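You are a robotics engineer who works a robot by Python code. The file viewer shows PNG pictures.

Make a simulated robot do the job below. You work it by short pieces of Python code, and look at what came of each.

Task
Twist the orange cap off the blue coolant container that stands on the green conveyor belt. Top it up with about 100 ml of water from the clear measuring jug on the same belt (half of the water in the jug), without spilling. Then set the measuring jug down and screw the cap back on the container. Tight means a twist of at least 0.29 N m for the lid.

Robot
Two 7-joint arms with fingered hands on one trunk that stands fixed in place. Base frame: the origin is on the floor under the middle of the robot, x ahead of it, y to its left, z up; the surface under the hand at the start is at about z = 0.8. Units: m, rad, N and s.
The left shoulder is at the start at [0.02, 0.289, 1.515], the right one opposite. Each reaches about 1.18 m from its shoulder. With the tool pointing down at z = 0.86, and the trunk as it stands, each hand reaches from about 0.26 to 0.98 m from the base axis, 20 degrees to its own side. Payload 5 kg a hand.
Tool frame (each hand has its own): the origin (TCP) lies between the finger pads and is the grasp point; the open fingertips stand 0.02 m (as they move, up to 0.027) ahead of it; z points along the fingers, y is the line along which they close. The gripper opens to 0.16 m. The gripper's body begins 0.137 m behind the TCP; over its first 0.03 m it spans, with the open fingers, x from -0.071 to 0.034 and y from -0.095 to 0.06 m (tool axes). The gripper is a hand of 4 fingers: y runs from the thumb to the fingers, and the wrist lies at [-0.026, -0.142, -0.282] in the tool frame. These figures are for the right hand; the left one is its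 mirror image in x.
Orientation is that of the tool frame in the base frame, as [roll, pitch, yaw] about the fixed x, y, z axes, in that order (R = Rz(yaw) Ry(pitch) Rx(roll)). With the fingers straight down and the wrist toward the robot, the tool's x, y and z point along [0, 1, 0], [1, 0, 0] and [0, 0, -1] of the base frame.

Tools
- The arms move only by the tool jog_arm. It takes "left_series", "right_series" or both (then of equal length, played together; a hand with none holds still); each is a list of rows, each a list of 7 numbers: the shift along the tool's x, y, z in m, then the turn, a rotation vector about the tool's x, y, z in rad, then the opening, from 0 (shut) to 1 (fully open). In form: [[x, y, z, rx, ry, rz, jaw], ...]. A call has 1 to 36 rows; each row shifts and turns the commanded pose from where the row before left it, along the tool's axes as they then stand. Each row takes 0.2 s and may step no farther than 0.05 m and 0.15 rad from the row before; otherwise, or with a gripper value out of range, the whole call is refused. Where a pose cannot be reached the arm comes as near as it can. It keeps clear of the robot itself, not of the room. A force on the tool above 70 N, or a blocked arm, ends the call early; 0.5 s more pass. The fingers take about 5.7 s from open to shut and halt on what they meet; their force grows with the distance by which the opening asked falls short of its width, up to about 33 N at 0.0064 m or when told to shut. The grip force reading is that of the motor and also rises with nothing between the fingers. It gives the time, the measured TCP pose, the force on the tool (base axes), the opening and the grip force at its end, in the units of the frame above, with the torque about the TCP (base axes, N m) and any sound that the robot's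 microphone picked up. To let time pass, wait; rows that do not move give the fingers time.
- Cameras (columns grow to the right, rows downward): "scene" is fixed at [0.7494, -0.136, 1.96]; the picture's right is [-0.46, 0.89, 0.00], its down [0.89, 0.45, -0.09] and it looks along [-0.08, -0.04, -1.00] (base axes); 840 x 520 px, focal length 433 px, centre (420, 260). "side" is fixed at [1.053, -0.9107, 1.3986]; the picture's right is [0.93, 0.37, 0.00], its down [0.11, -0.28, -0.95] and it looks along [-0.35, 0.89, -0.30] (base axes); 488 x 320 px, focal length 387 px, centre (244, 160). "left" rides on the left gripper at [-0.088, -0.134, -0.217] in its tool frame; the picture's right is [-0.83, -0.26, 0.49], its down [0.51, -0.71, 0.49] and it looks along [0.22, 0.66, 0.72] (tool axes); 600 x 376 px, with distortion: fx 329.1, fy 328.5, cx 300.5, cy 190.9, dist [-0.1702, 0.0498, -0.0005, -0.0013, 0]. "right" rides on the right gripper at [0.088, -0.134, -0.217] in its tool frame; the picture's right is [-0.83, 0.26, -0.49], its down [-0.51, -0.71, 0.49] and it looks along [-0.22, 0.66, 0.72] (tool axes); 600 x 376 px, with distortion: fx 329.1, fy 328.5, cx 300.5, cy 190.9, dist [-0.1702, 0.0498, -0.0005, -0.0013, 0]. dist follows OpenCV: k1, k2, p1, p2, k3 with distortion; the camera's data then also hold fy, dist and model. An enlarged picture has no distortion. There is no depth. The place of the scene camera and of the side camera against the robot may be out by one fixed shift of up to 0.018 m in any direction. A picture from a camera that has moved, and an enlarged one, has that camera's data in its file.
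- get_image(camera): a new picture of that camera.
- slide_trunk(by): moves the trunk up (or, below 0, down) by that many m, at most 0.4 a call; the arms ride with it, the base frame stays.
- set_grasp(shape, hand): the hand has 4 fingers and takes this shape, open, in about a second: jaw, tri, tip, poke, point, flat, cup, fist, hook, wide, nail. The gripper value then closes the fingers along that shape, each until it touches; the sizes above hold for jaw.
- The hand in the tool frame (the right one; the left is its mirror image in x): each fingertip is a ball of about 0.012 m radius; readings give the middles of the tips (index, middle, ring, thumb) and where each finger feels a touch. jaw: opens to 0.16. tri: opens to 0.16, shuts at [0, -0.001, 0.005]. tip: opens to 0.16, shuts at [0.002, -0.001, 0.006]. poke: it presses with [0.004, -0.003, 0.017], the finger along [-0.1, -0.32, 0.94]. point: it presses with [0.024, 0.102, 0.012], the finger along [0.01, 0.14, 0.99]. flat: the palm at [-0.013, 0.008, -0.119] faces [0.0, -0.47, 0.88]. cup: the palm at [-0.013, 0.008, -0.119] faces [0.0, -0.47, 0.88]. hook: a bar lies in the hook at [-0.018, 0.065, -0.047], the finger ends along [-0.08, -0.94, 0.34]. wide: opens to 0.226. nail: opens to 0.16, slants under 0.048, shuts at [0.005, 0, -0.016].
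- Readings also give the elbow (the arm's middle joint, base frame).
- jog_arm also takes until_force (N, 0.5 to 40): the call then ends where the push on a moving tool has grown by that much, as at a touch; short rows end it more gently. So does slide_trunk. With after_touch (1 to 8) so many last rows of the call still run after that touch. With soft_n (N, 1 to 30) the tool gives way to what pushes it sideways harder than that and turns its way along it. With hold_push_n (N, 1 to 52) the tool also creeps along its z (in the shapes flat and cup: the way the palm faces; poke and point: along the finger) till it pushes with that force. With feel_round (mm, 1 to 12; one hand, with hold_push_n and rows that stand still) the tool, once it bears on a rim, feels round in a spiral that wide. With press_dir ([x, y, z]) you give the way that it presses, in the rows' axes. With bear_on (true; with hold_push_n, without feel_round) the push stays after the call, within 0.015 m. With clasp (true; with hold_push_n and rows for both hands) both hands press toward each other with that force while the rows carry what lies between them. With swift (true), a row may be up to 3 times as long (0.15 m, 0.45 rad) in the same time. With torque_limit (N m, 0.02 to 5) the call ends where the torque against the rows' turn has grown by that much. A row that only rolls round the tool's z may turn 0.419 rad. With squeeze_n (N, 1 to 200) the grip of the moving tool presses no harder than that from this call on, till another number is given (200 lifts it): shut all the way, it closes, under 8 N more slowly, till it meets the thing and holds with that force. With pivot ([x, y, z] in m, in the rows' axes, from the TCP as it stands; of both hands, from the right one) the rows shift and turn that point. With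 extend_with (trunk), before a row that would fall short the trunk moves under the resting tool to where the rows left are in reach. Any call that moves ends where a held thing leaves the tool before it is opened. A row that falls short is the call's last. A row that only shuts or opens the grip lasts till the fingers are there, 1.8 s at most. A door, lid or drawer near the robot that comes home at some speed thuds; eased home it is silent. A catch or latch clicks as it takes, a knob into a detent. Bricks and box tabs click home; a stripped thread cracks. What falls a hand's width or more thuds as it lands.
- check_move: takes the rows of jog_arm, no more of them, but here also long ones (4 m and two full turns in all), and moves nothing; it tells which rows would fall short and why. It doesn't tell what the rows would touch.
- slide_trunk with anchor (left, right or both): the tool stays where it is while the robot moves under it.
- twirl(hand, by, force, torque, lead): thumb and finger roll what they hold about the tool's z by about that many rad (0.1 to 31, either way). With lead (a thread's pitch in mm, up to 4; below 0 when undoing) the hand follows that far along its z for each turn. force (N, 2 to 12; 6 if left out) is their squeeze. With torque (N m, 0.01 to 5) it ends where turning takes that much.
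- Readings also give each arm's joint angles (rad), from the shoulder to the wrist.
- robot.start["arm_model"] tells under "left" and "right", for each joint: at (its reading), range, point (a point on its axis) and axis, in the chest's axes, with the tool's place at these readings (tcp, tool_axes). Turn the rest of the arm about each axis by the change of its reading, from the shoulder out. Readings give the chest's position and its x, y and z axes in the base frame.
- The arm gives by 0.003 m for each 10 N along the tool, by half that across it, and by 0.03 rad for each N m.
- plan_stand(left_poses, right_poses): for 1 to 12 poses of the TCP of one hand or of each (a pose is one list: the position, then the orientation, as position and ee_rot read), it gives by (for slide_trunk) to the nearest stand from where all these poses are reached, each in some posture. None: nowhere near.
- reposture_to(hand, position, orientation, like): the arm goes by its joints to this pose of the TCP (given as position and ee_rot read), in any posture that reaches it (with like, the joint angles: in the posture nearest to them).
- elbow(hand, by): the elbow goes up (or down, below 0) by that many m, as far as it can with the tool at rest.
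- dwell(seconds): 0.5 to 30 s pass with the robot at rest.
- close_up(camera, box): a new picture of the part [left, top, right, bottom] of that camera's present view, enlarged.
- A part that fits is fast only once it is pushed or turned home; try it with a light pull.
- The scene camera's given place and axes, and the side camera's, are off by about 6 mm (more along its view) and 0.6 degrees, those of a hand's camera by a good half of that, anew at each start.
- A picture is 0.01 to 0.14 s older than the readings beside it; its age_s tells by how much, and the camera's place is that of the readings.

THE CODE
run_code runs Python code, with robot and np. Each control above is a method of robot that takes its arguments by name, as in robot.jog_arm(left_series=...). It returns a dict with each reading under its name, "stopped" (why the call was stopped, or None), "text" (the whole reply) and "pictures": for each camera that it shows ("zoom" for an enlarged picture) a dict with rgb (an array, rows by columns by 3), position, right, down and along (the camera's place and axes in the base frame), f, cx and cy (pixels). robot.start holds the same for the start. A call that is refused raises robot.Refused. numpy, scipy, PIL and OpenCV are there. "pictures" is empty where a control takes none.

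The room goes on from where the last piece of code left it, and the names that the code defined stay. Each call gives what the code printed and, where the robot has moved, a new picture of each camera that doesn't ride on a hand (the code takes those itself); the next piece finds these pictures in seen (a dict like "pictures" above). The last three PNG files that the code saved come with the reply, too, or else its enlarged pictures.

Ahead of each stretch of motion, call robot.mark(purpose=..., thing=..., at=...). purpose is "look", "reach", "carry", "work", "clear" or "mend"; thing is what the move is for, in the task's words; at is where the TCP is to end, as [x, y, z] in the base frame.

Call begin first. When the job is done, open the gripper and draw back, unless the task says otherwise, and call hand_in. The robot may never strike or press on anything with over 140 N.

Request:
begin()

```text
The code runs in /workdir/runs/start0.
t: 0.0
left_position: [0.6778, 0.0673, 1.3571]
left_ee_rot: [-3.14, -0.001, 1.571]
left_force: [-0.4, 0.4, -0.1]
left_wrist_torque: [-0.02, 0.01, 0.01]
left_finger_gap: 0.1595
left_grip_force: 0.0
left_shape: jaw
left_fingertips: [[-0.0117, 0.0916, 0.0042], [0.0195, 0.0925, 0.0057], [0.048, 0.0928, 0.0002], [-0.0003, -0.0926, 0.0035]]
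left_joint angles: [2.541, 0.202, 0.663, 1.908, 1.66, 0.691, -1.63]
left_elbow: [0.2943, 0.3593, 1.8637]
right_position: [0.5565, -0.4144, 1.2926]
right_ee_rot: [3.14, -0.002, 1.569]
right_force: [0.1, 0.2, 0.4]
right_wrist_torque: [-0.03, -0.02, 0.0]
right_finger_gap: 0.1597
right_grip_force: 0.2
right_shape: jaw
right_fingertips: [[0.0107, 0.0917, 0.0059], [-0.019, 0.0919, 0.0059], [-0.0476, 0.0925, 0.0008], [0.0002, -0.0928, 0.0022]]
right_joint angles: [2.789, 0.037, -0.4, 2.297, -1.197, 0.339, 0.925]
right_elbow: [0.2011, -0.3182, 1.9211]
trunk travel left (down, up): [-0.517, 0.173]
chest position: [0.009, -0.0021, 1.5127]
chest axes: [[1.0, -0.0002, -0.0066], [0.0002, 1.0, 0.0013], [0.0066, -0.0013, 1.0]]
at 0 s; pictures: scene, side
```

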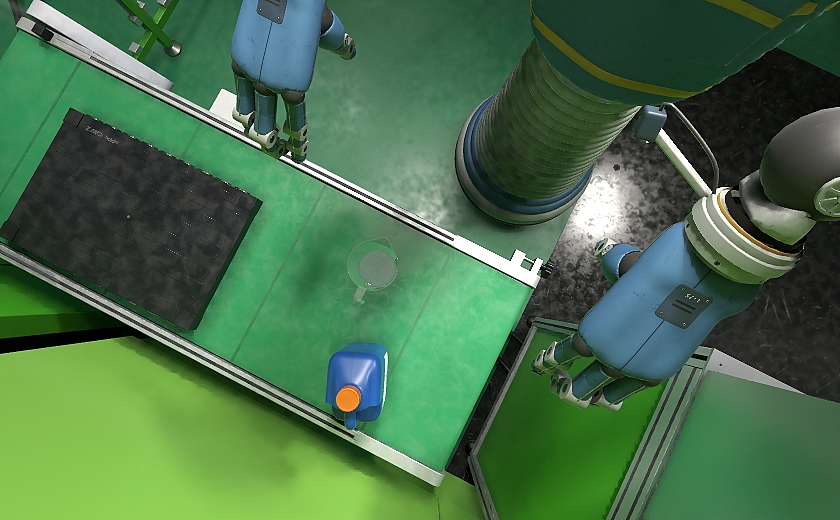

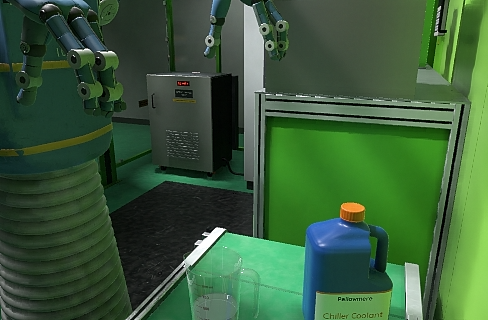

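```python
import json
print(robot.start.keys())
print(json.dumps(robot.start['arm_model'],default=lambda o:np.array(o).tolist()))
from PIL import Image
def save(p,name): Image.fromarray(p['rgb']).save(name)
for c,p in robot.start['pictures'].items():
    print(c,{k:v for k,v in p.items() if k!='rgb'})
z1=robot.close_up(camera='scene',box=[300,320,420,440])['pictures']['zoom'];save(z1,'a.png')
z2=robot.close_up(camera='scene',box=[325,220,425,320])['pictures']['zoom'];save(z2,'b.png')
z3=robot.close_up(camera='side',box=[170,180,410,320])['pictures']['zoom'];save(z3,'c.png')
for p in (z1,z2,z3): print(p['rgb'].shape,{k:v for k,v in p.items() if k!='rgb'})
```

```text
dict_keys(['stopped', 'text', 't', 'left_position', 'left_ee_rot', 'left_force', 'left_wrist_torque', 'left_finger_gap', 'left_grip_force', 'left_shape', 'left_fingertips', 'left_joint angles', 'left_elbow', 'right_position', 'right_ee_rot', 'right_force', 'right_wrist_torque', 'right_finger_gap', 'right_grip_force', 'right_shape', 'right_fingertips', 'right_joint angles', 'right_elbow', 'trunk travel left (down, up)', 'chest position', 'chest axes', 'pictures', 'arm_model'])
{"left": {"at": [2.54085, 0.20316, 0.66392, 1.90695, 1.65911, 0.69063, -1.63031], "range": [[-1.15192, 2.96706], [-0.40143, 2.56563], [-2.56563, 2.56563], [0.03491, 2.51327], [-2.86234, 2.86234], [-2.00713, 2.00713], [-3.00197, 3.00197]], "point": [[0.0099, 0.2102, 0.0007], [0.0099, 0.2911, 0.0006], [0.0835, 0.3183, 0.1095], [0.2801, 0.3608, 0.3518], [0.3725, 0.2764, 0.2971], [0.5131, 0.0976, 0.1327], [0.5468, 0.0975, 0.0891]], "axis": [[0.0, -1.0, 0.0013], [-0.8287, 0.0007, 0.5597], [-0.5482, -0.2027, -0.8114], [0.4217, 0.7708, -0.4775], [-0.501, 0.637, 0.5858], [0.79, 0.0602, 0.6102], [-0.6114, 0.0015, 0.7913]], "slides": [false, false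, false, false, false, false, false], "tcp": [0.6589, 0.0707, -0.1475], "tool_axes": [[0.0003, 1.0, -0.0016], [0.9999, -0.0003, 0.012], [0.012, -0.0016, -0.9999]]}, "right": {"at": [2.78921, 0.03683, -0.39898, 2.29755, -1.19782, 0.33807, 0.9259], "range": [[-1.15192, 2.96706], [-0.40143, 2.56563], [-2.56563, 2.56563], [0.03491, 2.51327], [-2.86234, 2.86234], [-2.00713, 2.00713], [-3.00197, 3.00197]], "point": [[0.0099, -0.2063, 0.0013], [0.0099, -0.2871, 0.0014], [0.0554, -0.2919, 0.1275], [0.1912, -0.3164, 0.4106], [0.2752, -0.3616, 0.3128], [0.3929, -0.4364, 0.0692], [0.4266, -0.4365, 0.0257]], "axis": [[0.0, -1.0, 0.0013], [0.9408, -0.0005, -0.3389], [0.3386, -0.0355, 0.9402], [0.3769, 0.9207, -0.1009], [0.4193, -0.2668, -0.8678], [0.6317, -0.6008, 0.4899], [0.6117, -0.0018, -0.7911]], "slides": [false, false, false, false, false, false, false], "tcp": [0.5389, -0.4106, -0.211], "tool_axes": [[0.0007, 1.0, -0.0017], [0.9999, -0.0007, 0.0125], [0.0125, -0.0017, -0.9999]]}}
scene {'position': array([ 0.7494, -0.136 ,  1.96  ]), 'right': array([-0.4562,  0.8899,  0.    ]), 'down': array([ 0.8864,  0.4544, -0.0879]), 'along': array([-0.0783, -0.0401, -0.9961]), 'f': 432.9, 'cx': 420.0, 'cy': 260.0, 'age_s': 0.018}
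right {'position': array([ 0.4229, -0.3269,  1.5118]), 'right': array([ 0.2586, -0.835 ,  0.4856]), 'down': array([-0.7096, -0.5053, -0.4911]), 'along': array([ 0.6554, -0.2176, -0.7233]), 'f': 329.1, 'cx': 300.5, 'cy': 190.9, 'fy': 328.5, 'dist': array([-0.1702,  0.0498, -0.0005, -0.0013,  0.    ]), 'model': 'radial', 'age_s': 0.033}
left {'position': array([ 0.5439, -0.0217,  1.573 ]), 'right': array([-0.26  , -0.8341, -0.4865]), 'down': array([-0.7097,  0.5067, -0.4895]), 'along': array([ 0.6548,  0.2179, -0.7238]), 'f': 329.1, 'cx': 300.5, 'cy': 190.9, 'fy': 328.5, 'dist': array([-0.1702,  0.0498, -0.0005, -0.0013,  0.    ]), 'model': 'radial', 'age_s': 0.045}
side {'position': array([ 1.053 , -0.9107,  1.3986]), 'right': array([0.9307, 0.3659, 0.    ]), 'down': array([ 0.1086, -0.2762, -0.955 ]), 'along': array([-0.3494,  0.8887, -0.2967]), 'f': 386.7, 'cx': 244.0, 'cy': 160.0, 'age_s': 0.016}
(520, 840, 3) {'position': array([ 0.7494, -0.136 ,  1.96  ]), 'right': array([-0.4562,  0.8899,  0.    ]), 'down': array([ 0.8864,  0.4544, -0.0879]), 'along': array([-0.0783, -0.0401, -0.9961]), 'f': 1875.9, 'cx': 680.0, 'cy': -260.0, 'age_s': 0.018}
(520, 840, 3) {'position': array([ 0.7494, -0.136 ,  1.96  ]), 'right': array([-0.4562,  0.8899,  0.    ]), 'down': array([ 0.8864,  0.4544, -0.0879]), 'along': array([-0.0783, -0.0401, -0.9961]), 'f': 2251.1, 'cx': 654.0, 'cy': 208.0, 'age_s': 0.018}
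(320, 488, 3) {'position': array([ 1.053 , -0.9107,  1.3986]), 'right': array([0.9307, 0.3659, 0.    ]), 'down': array([ 0.1086, -0.2762, -0.955 ]), 'along': array([-0.3494,  0.8887, -0.2967]), 'f': 786.3, 'cx': 150.5, 'cy': -5.3, 'age_s': 0.016}
at 0 s; pictures: a.png, b.png, c.png
```

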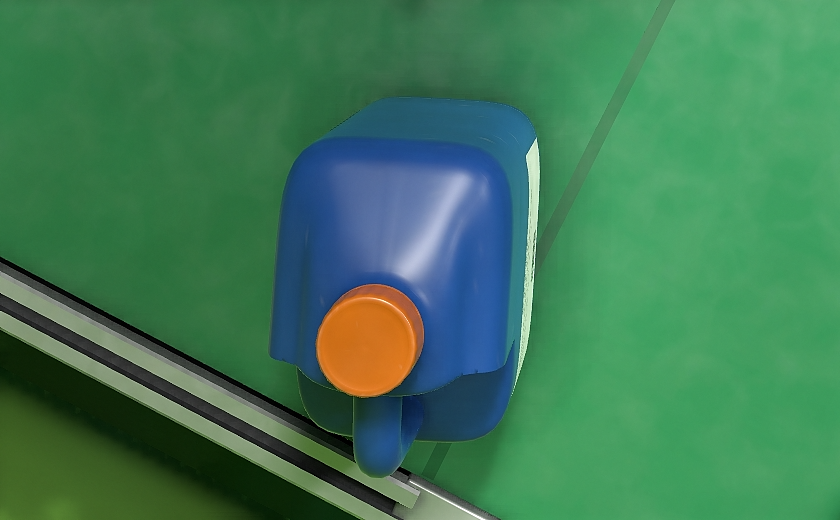

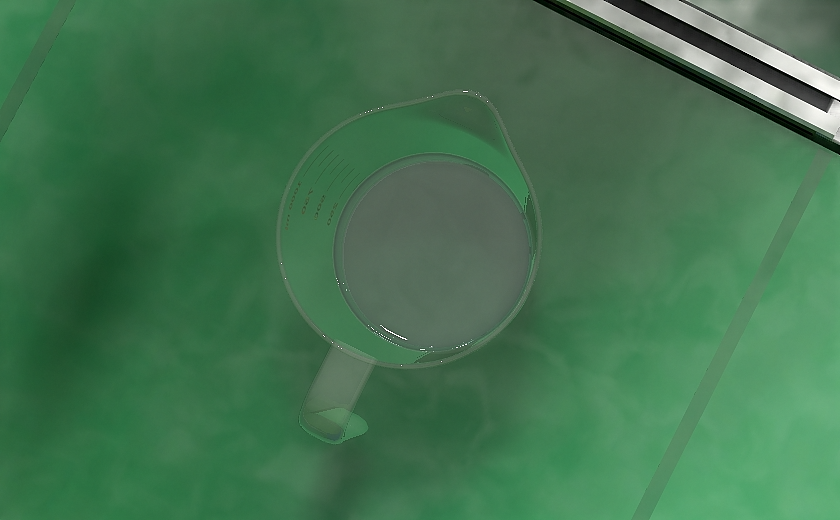

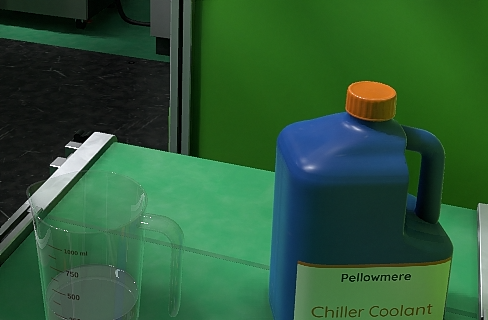

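```python
pl=robot.get_image(camera='left')['pictures']['left'];pr=robot.get_image(camera='right')['pictures']['right']
def up(p,name,k=2): 
    im=Image.fromarray(p['rgb']); im.resize((im.width*k,im.height*k),Image.LANCZOS).save(name)
up(pl,'a.png');up(pr,'b.png')
z4=robot.close_up(camera='side',box=[175,235,275,320])['pictures']['zoom'];up(z4,'c.png')
```

```text
at 0 s; pictures: a.png, b.png, c.png
```

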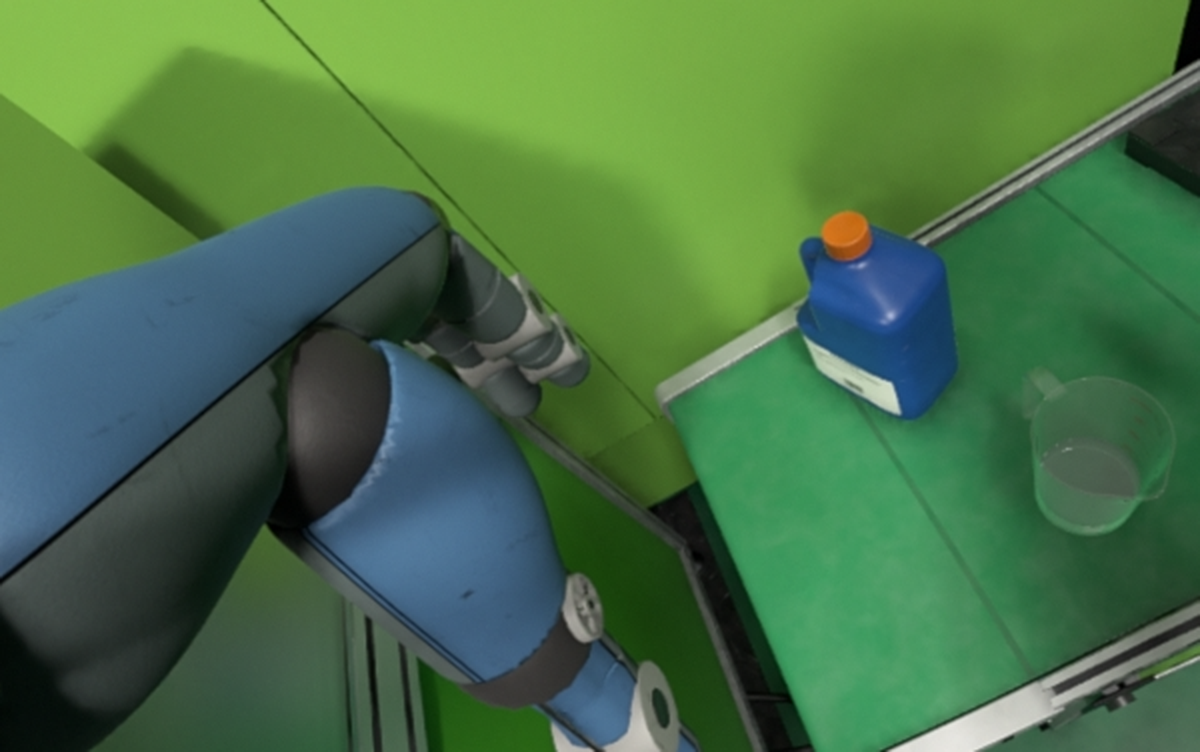

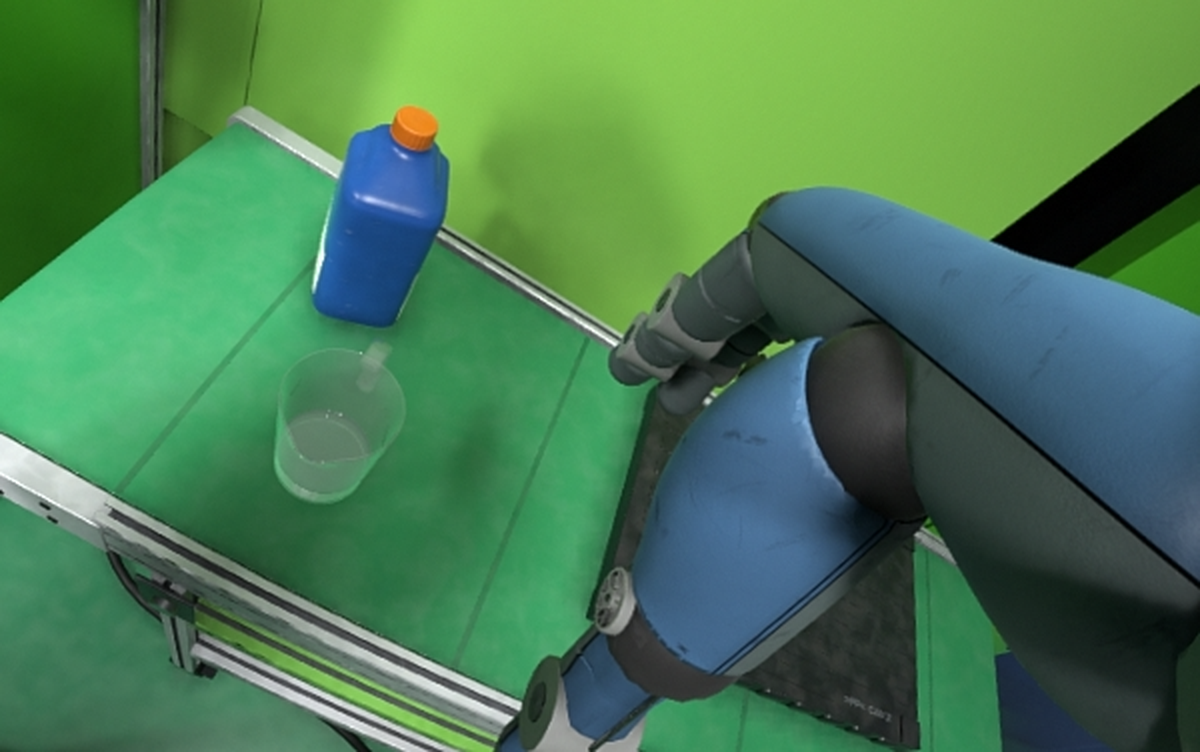

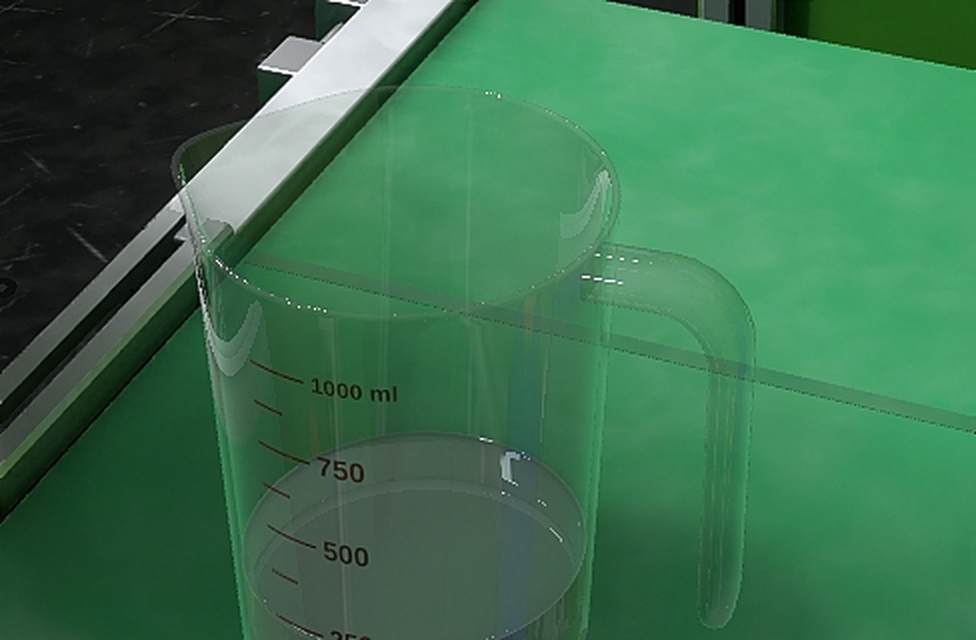

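```python
zl1=robot.close_up(camera='left',box=[385,95,495,215])['pictures']['zoom'];up(zl1,'a.png')
zr1=robot.close_up(camera='right',box=[140,45,240,170])['pictures']['zoom'];up(zr1,'b.png')
zs1=robot.close_up(camera='side',box=[295,195,405,320])['pictures']['zoom'];up(zs1,'c.png')
```

```text
at 0 s; pictures: a.png, b.png, c.png
```

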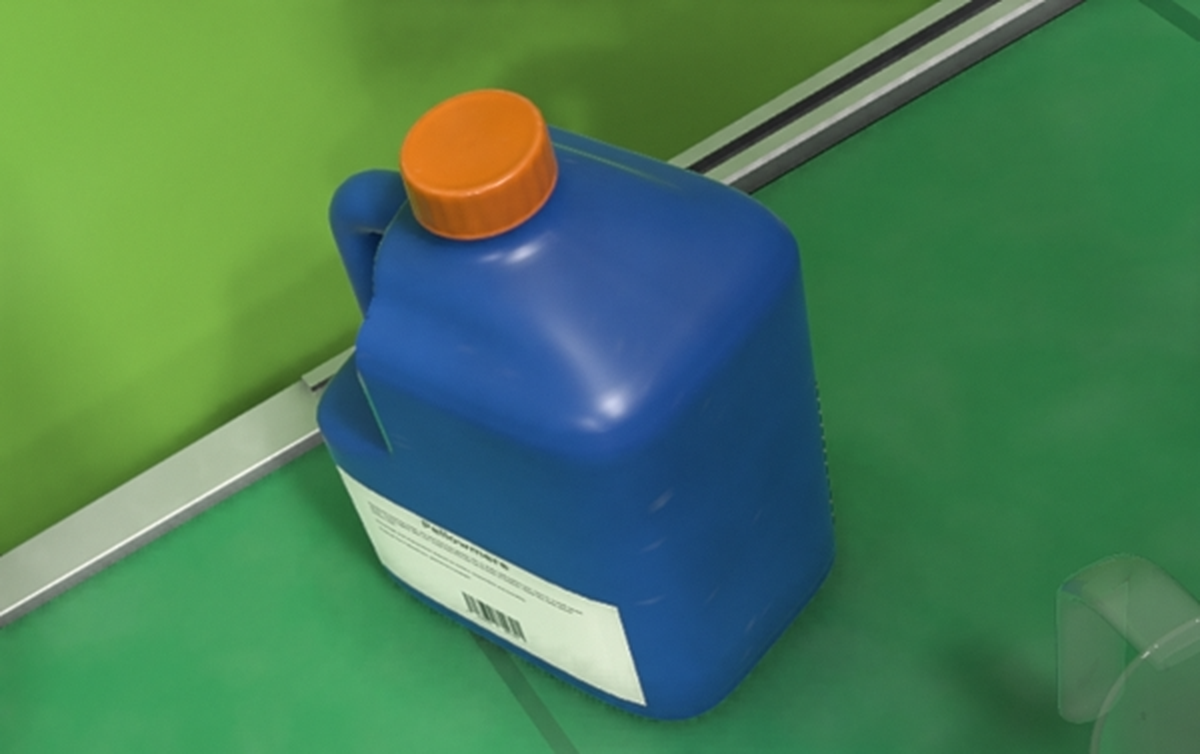

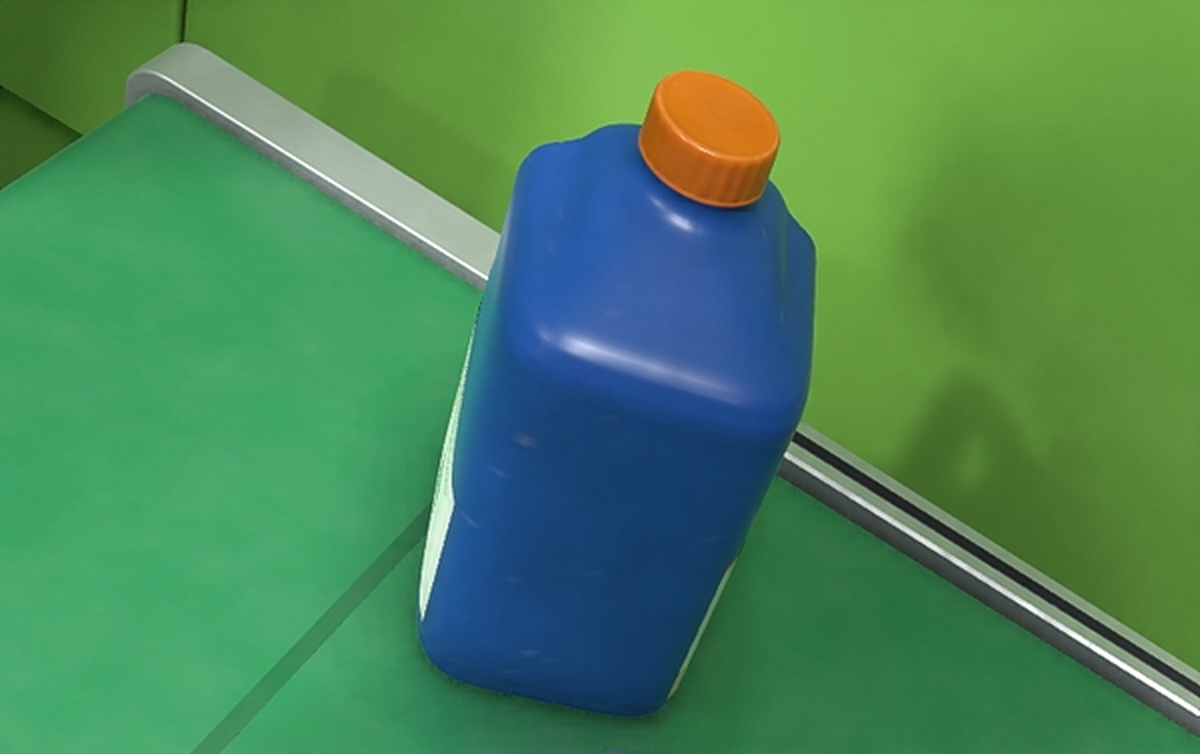

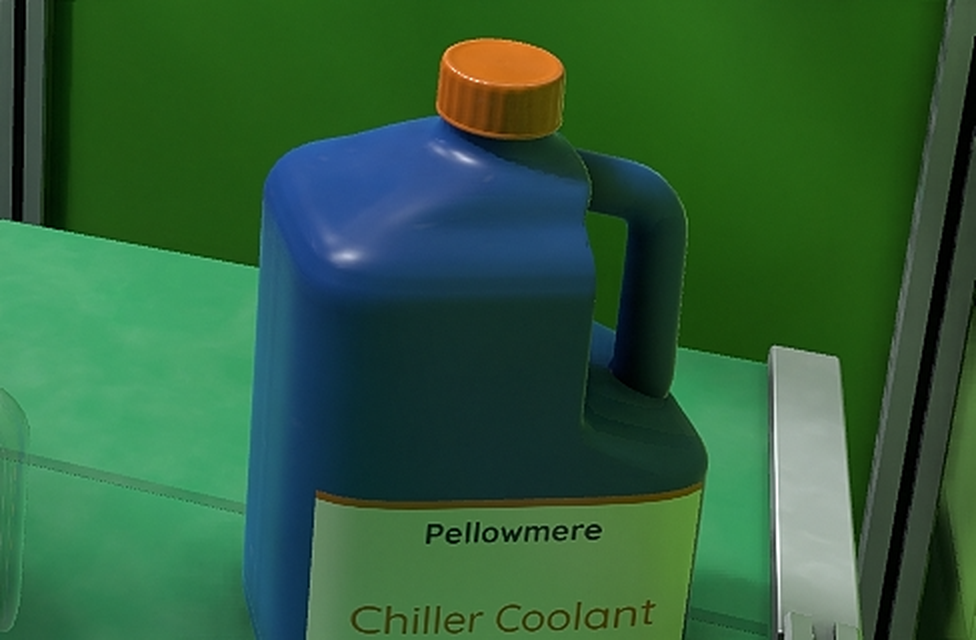

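```python
zl2=robot.close_up(camera='left',box=[495,175,600,275])['pictures']['zoom'];up(zl2,'a.png')
zr2=robot.close_up(camera='right',box=[125,162,215,258])['pictures']['zoom'];up(zr2,'b.png')
up(robot.start['pictures']['scene'],'c.png')
```

```text
at 0 s; pictures: a.png, b.png, c.png
```

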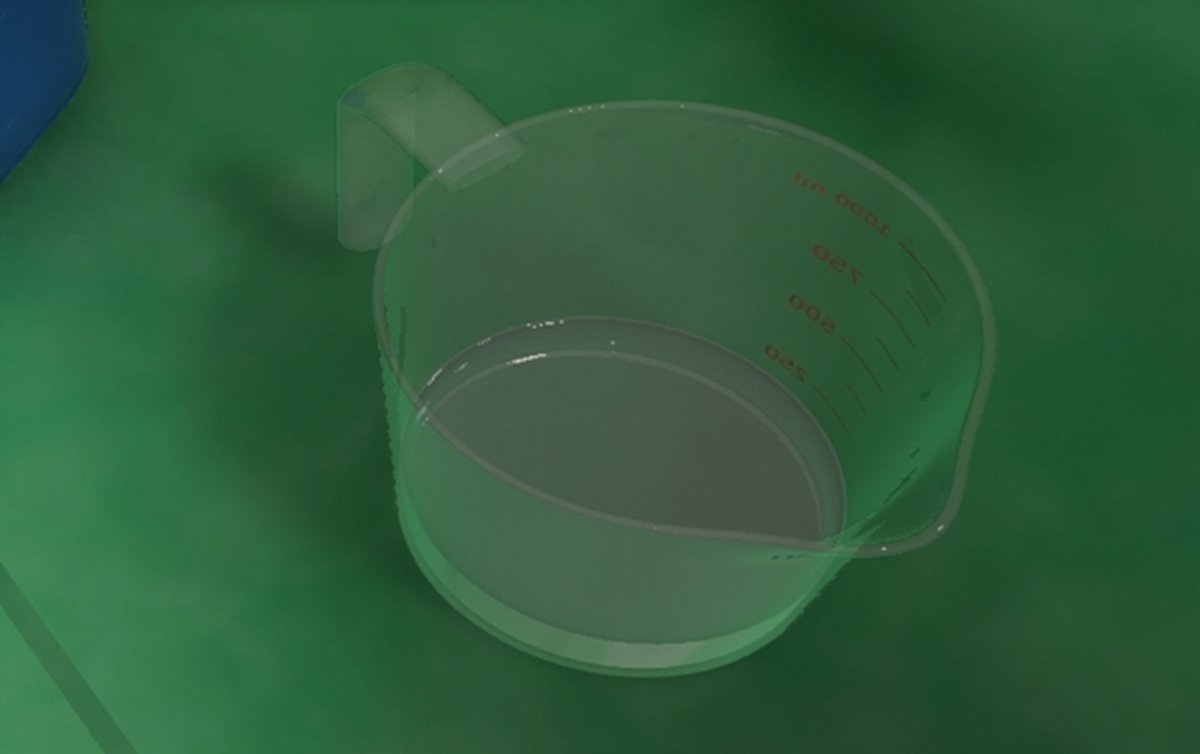

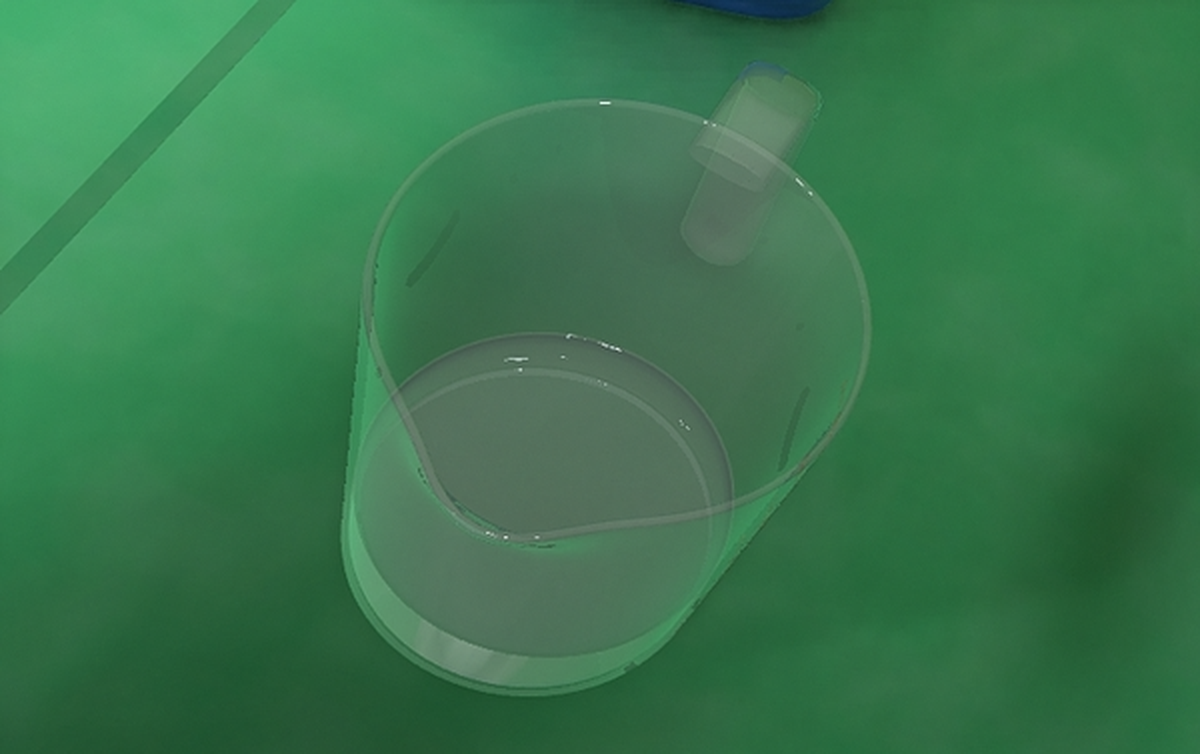

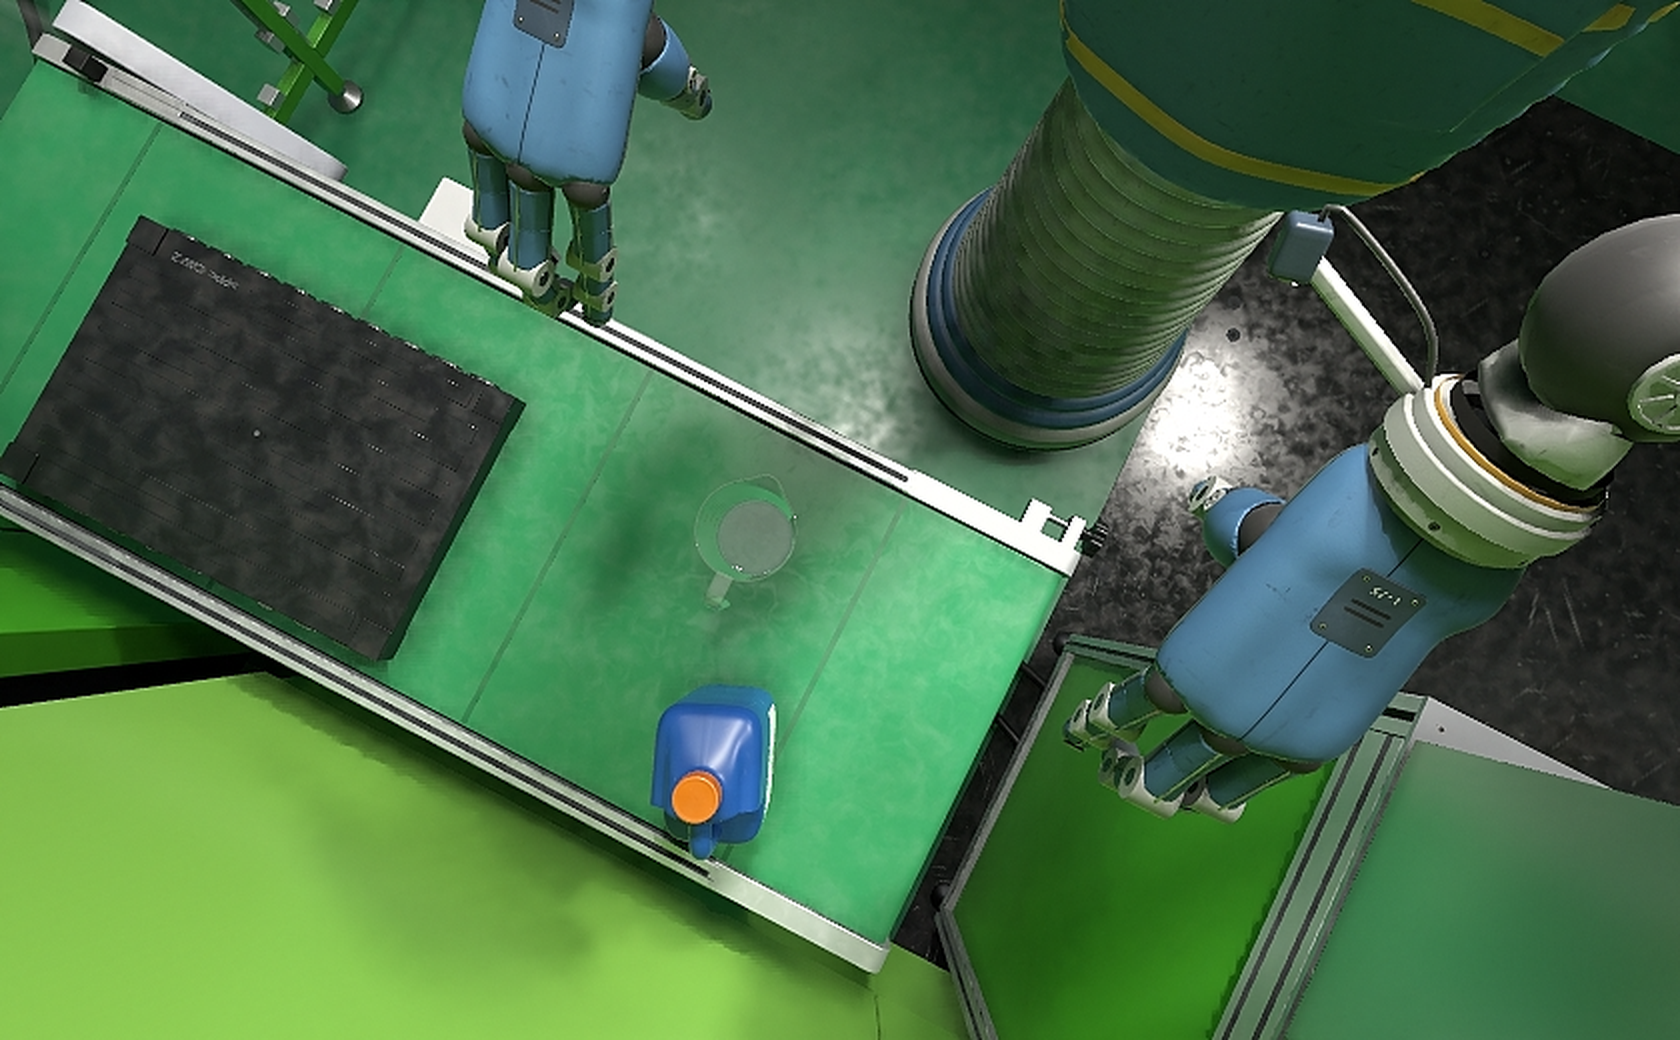

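```python
import cv2
from scipy.spatial.transform import Rotation as Rot
from scipy.optimize import least_squares
np.set_printoptions(precision=4,suppress=True,linewidth=160)
def ray(p,u,v,k=1):
    if k!=1: u=u/k; v=v/k
    x=(u-p['cx'])/p['f']; y=(v-p['cy'])/p.get('fy',p['f'])
    if 'dist' in p and p['dist'] is not None:
        K=np.array([[p['f'],0,p['cx']],[0,p['fy'],p['cy']],[0,0,1]])
        x,y=cv2.undistortPoints(np.array([[[u,v]]],float),K,np.array(p['dist'],float))[0,0]
    d=p['right']*x+p['down']*y+p['along']; return np.array(p['position']),d/np.linalg.norm(d)
def proj(p,X):
    X=np.atleast_2d(X)-p['position']; z=X@p['along']; x=X@p['right']/z; y=X@p['down']/z
    if 'dist' in p and p['dist'] is not None:
        k1,k2,p1,p2,k3=p['dist']; r=x*x+y*y; s=1+k1*r+k2*r*r
        x,y=x*s+2*p1*x*y+p2*(r+2*x*x), y*s+p1*(r+2*y*y)+2*p2*x*y
    return np.c_[x*p['f']+p['cx'],y*p.get('fy',p['f'])+p['cy']]
def tri(*rs):
    A=np.zeros((3,3));b=np.zeros(3)
    for o,d in rs:
        M=np.eye(3)-np.outer(d,d);A+=M;b+=M@o
    X=np.linalg.solve(A,b)
    return X,np.array([np.linalg.norm(np.cross(X-o,d)) for o,d in rs])
def onz(r,z): o,d=r; return o+d*(z-o[2])/d[2]
S0=robot.start['pictures']['scene'];D0=robot.start['pictures']['side']
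rs=[ray(z1,367,346),ray(zl1,473,141,2),ray(zr1,717,114,2),ray(zs1,503,62,2)]
print('cap',tri(*rs)); 
import itertools
for c in itertools.combinations(range(4),2): print(c,tri(*[rs[i] for i in c]))
rs=[ray(z2,478,93),ray(zl2,932,540,2),ray(zr2,497,539,2),ray(z4,172,165,2)]
print('spout',tri(*rs))
for c in itertools.combinations(range(4),2): print(c,tri(*[rs[i] for i in c]))
print('handle tip',tri(ray(z2,350,425),ray(zl2,368,235,2),ray(zr2,715,248,2),ray(z4,718,622,2)))
print('belt far corner',tri(ray(S0,889,942,2),ray(pl,669,406,2),ray(zr1,155,95,2)))
print('rail far end',tri(ray(S0,712,877,2),ray(zl1,303,379,2)))
print('seam near',tri(ray(S0,900,508,2),ray(pl,1033,675,2),ray(pr,118,492,2)))
print('seam2 far',tri(ray(S0,466,721,2),ray(pl,1038,186,2),ray(pr,587,337,2)))
print('seam2 near',tri(ray(S0,650,376,2),ray(pr,453,668,2)))
```

```text
cap (array([ 0.9964, -0.1689,  1.078 ]), array([0.0038, 0.007 , 0.0041, 0.001 ]))
(0, 1) (array([ 0.9962, -0.167 ,  1.0775]), array([0.0053, 0.0053]))
(0, 2) (array([ 0.9937, -0.1728,  1.0805]), array([0.001, 0.001]))
(0, 3) (array([ 0.9948, -0.1717,  1.0796]), array([0.0012, 0.0012]))
(1, 2) (array([ 1.0138, -0.1673,  1.0634]), array([0.0021, 0.0021]))
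(1, 3) (array([ 0.9965, -0.1624,  1.0772]), array([0.0016, 0.0016]))
(2, 3) (array([ 0.9957, -0.1732,  1.0801]), array([0.0006, 0.0006]))
spout (array([ 0.6657, -0.2688,  0.9497]), array([0.0064, 0.0119, 0.007 , 0.0067]))
(0, 1) (array([ 0.6656, -0.2645,  0.9507]), array([0.0087, 0.0087]))
(0, 2) (array([ 0.6626, -0.2716,  0.9681]), array([0.0029, 0.0029]))
(0, 3) (array([ 0.6597, -0.2715,  0.9488]), array([0.0001, 0.0001]))
(1, 2) (array([ 0.6792, -0.2688,  0.9256]), array([0.0036, 0.0036]))
(1, 3) (array([ 0.6645, -0.2635,  0.946 ]), array([0.0085, 0.0085]))
(2, 3) (array([ 0.6664, -0.2757,  0.955 ]), array([0.004, 0.004]))
handle tip (array([ 0.8305, -0.262 ,  0.837 ]), array([0.006 , 0.0115, 0.0055, 0.006 ]))
belt far corner (array([1.119 , 0.1169, 0.8103]), array([0.0075, 0.0064, 0.0104]))
rail far end (array([ 1.1353, -0.1096,  0.8447]), array([0.0098, 0.0098]))
seam near (array([ 0.6082, -0.1116,  0.7949]), array([0.0068, 0.0065, 0.0022]))
seam2 far (array([ 1.1201, -0.4912,  0.8108]), array([0.0066, 0.0072, 0.0017]))
seam2 near (array([ 0.6025, -0.4952,  0.8162]), array([0.0031, 0.0031]))
at 0 s; pictures: none, as the robot has not moved
```

```python
print('wall foot',onz(ray(S0,893,946,2),0),onz(ray(S0,948,968,2),0),onz(ray(pl,650,507,2),0),onz(ray(pl,695,484,2),0))
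print('skirting top seam',tri(ray(S0,876,988,2),ray(pl,657,417,2)))
print('partition top near corner',tri(ray(S0,1425,698,2),ray(D0,256,91)))
zz=robot.close_up(camera='side',box=[180,0,320,92])['pictures']['zoom'];up(zz,'a.png');zhl=zz
zz=robot.close_up(camera='side',box=[0,0,180,120])['pictures']['zoom'];up(zz,'b.png');zhr=zz
up(D0,'c.png',3)
```

```text
wall foot [1.3715 0.3127 0.    ] [1.3581 0.4399 0.    ] [1.4627 0.4434 0.    ] [1.4581 0.2985 0.    ]
skirting top seam (array([1.2235, 0.1711, 0.6664]), array([0.0063, 0.0063]))
partition top near corner (array([0.605 , 0.3342, 1.2328]), array([0.0022, 0.0022]))
at 0 s; pictures: a.png, b.png, c.png
```

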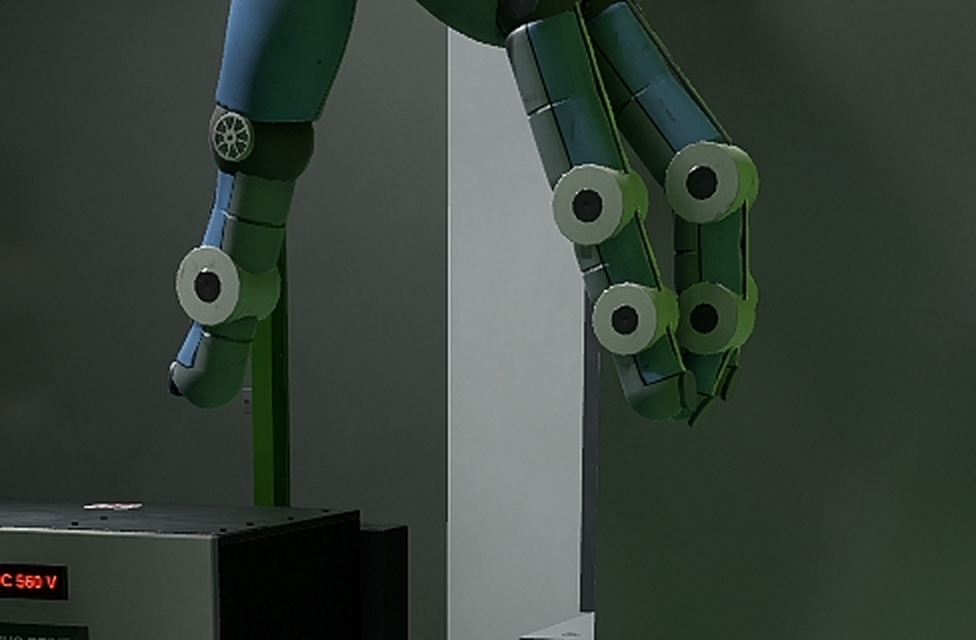

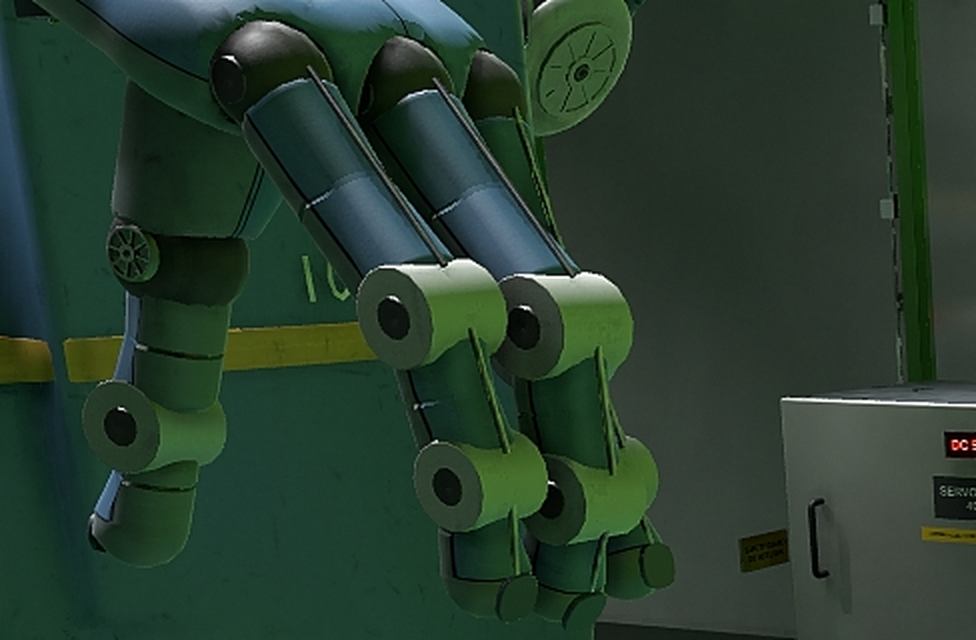

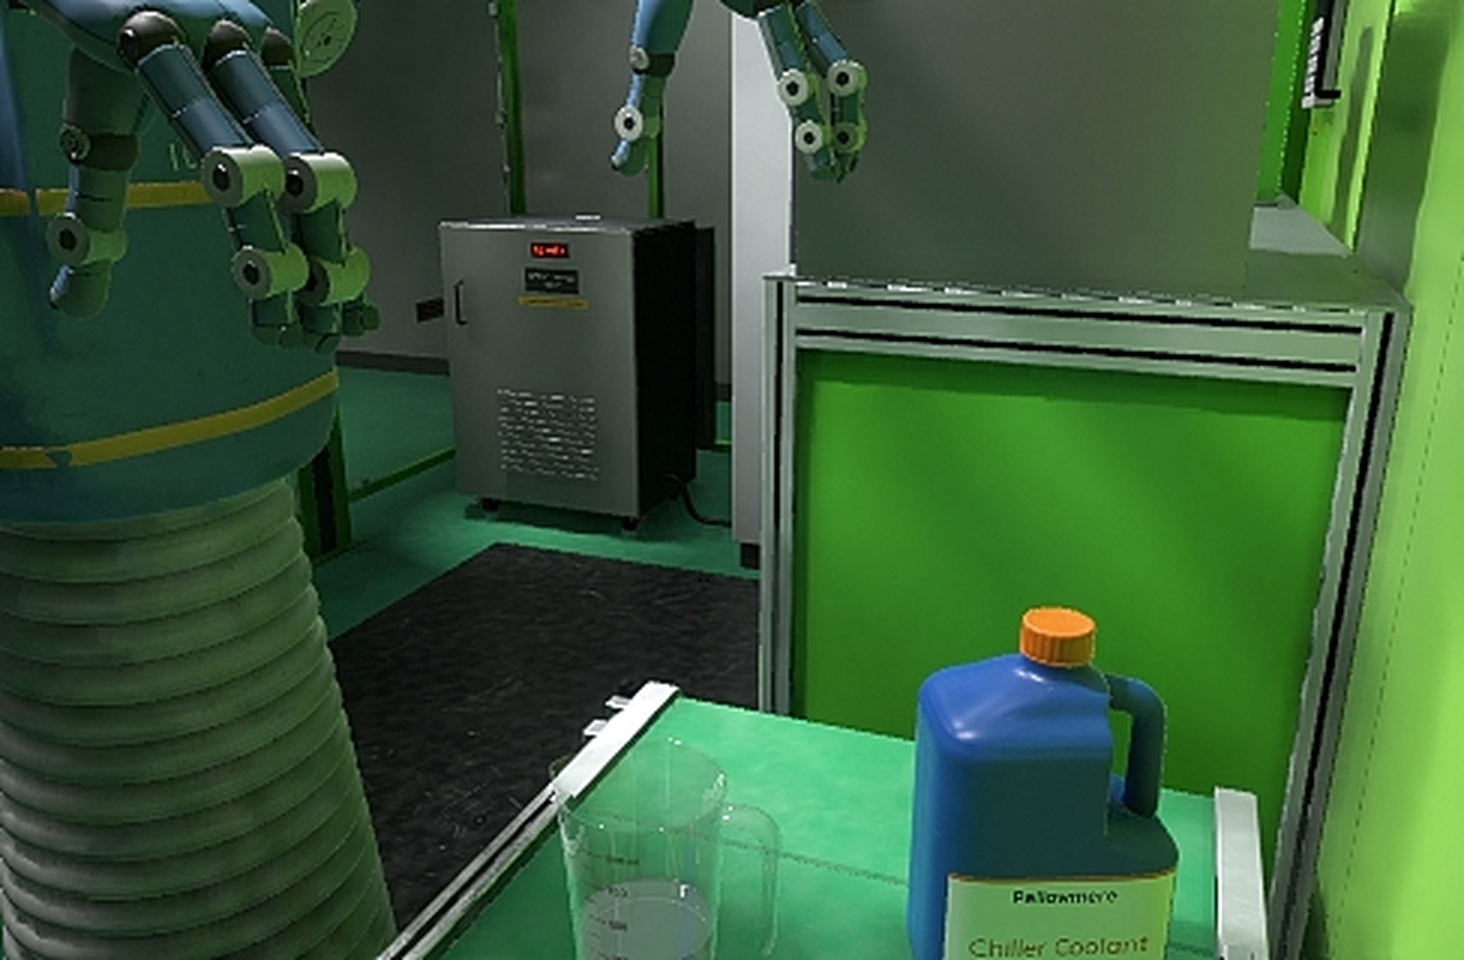

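```python
def tri2(*rs):
    A=np.zeros((2,2));b=np.zeros(2)
    for o,d in rs:
        d=d[:2]/np.linalg.norm(d[:2]);M=np.eye(2)-np.outer(d,d);A+=M;b+=M@o[:2]
    return np.linalg.solve(A,b)
print('wall seam',tri2(ray(pl,262,0,2),ray(D0,1412,590,3)),tri2(ray(pl,600,355,2),ray(D0,1412,590,3)),tri2(ray(pr,257,30,2),ray(D0,1412,590,3)),tri2(ray(pl,262,0,2),ray(pr,257,30,2)))
def pose(r,h): return np.array(r[h+'_position']),Rot.from_euler('xyz',r[h+'_ee_rot']).as_matrix()
from PIL import ImageDraw
def over(p,name,curves=(),pts=(),k=2,crop=None):
    im=Image.fromarray(p['rgb']); im=im.resize((im.width*k,im.height*k),Image.LANCZOS); d=ImageDraw.Draw(im)
    for c in curves:
        uv=proj(p,c)*k; d.line([tuple(q) for q in uv],fill=(255,0,255),width=1)
    for q in pts:
        u,v=proj(p,q)[0]*k; d.ellipse([u-3,v-3,u+3,v+3],outline=(255,255,0))
    if crop: im=im.crop(crop)
    im.save(name)
def circ(c,r,R=np.eye(3),n=60):
    t=np.linspace(0,2*np.pi,n); return np.array(c)+r*(np.outer(np.cos(t),R[:,0])+np.outer(np.sin(t),R[:,1]))
def camR(p): return np.c_[p['right'],p['down'],p['along']]
for h,z,n in (('left',zhl,'a.png'),('right',zhr,'b.png')):
    P,R=pose(robot.start,h); T=[P+R@np.array(t) for t in robot.start[h+'_fingertips']]
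    over(z,n,[circ(t,0.012,camR(z)) for t in T],T)
T=[]
for h in ('left','right'):
    P,R=pose(robot.start,h); T+=[P+R@np.array(t) for t in robot.start[h+'_fingertips']]
over(S0,'c.png',[circ(t,0.012,camR(S0)) for t in T],T)
```

```text
wall seam [1.2636 0.188 ] [1.2634 0.1871] [1.2621 0.18  ] [1.2863 0.1946]
at 0 s; pictures: a.png, b.png, c.png
```

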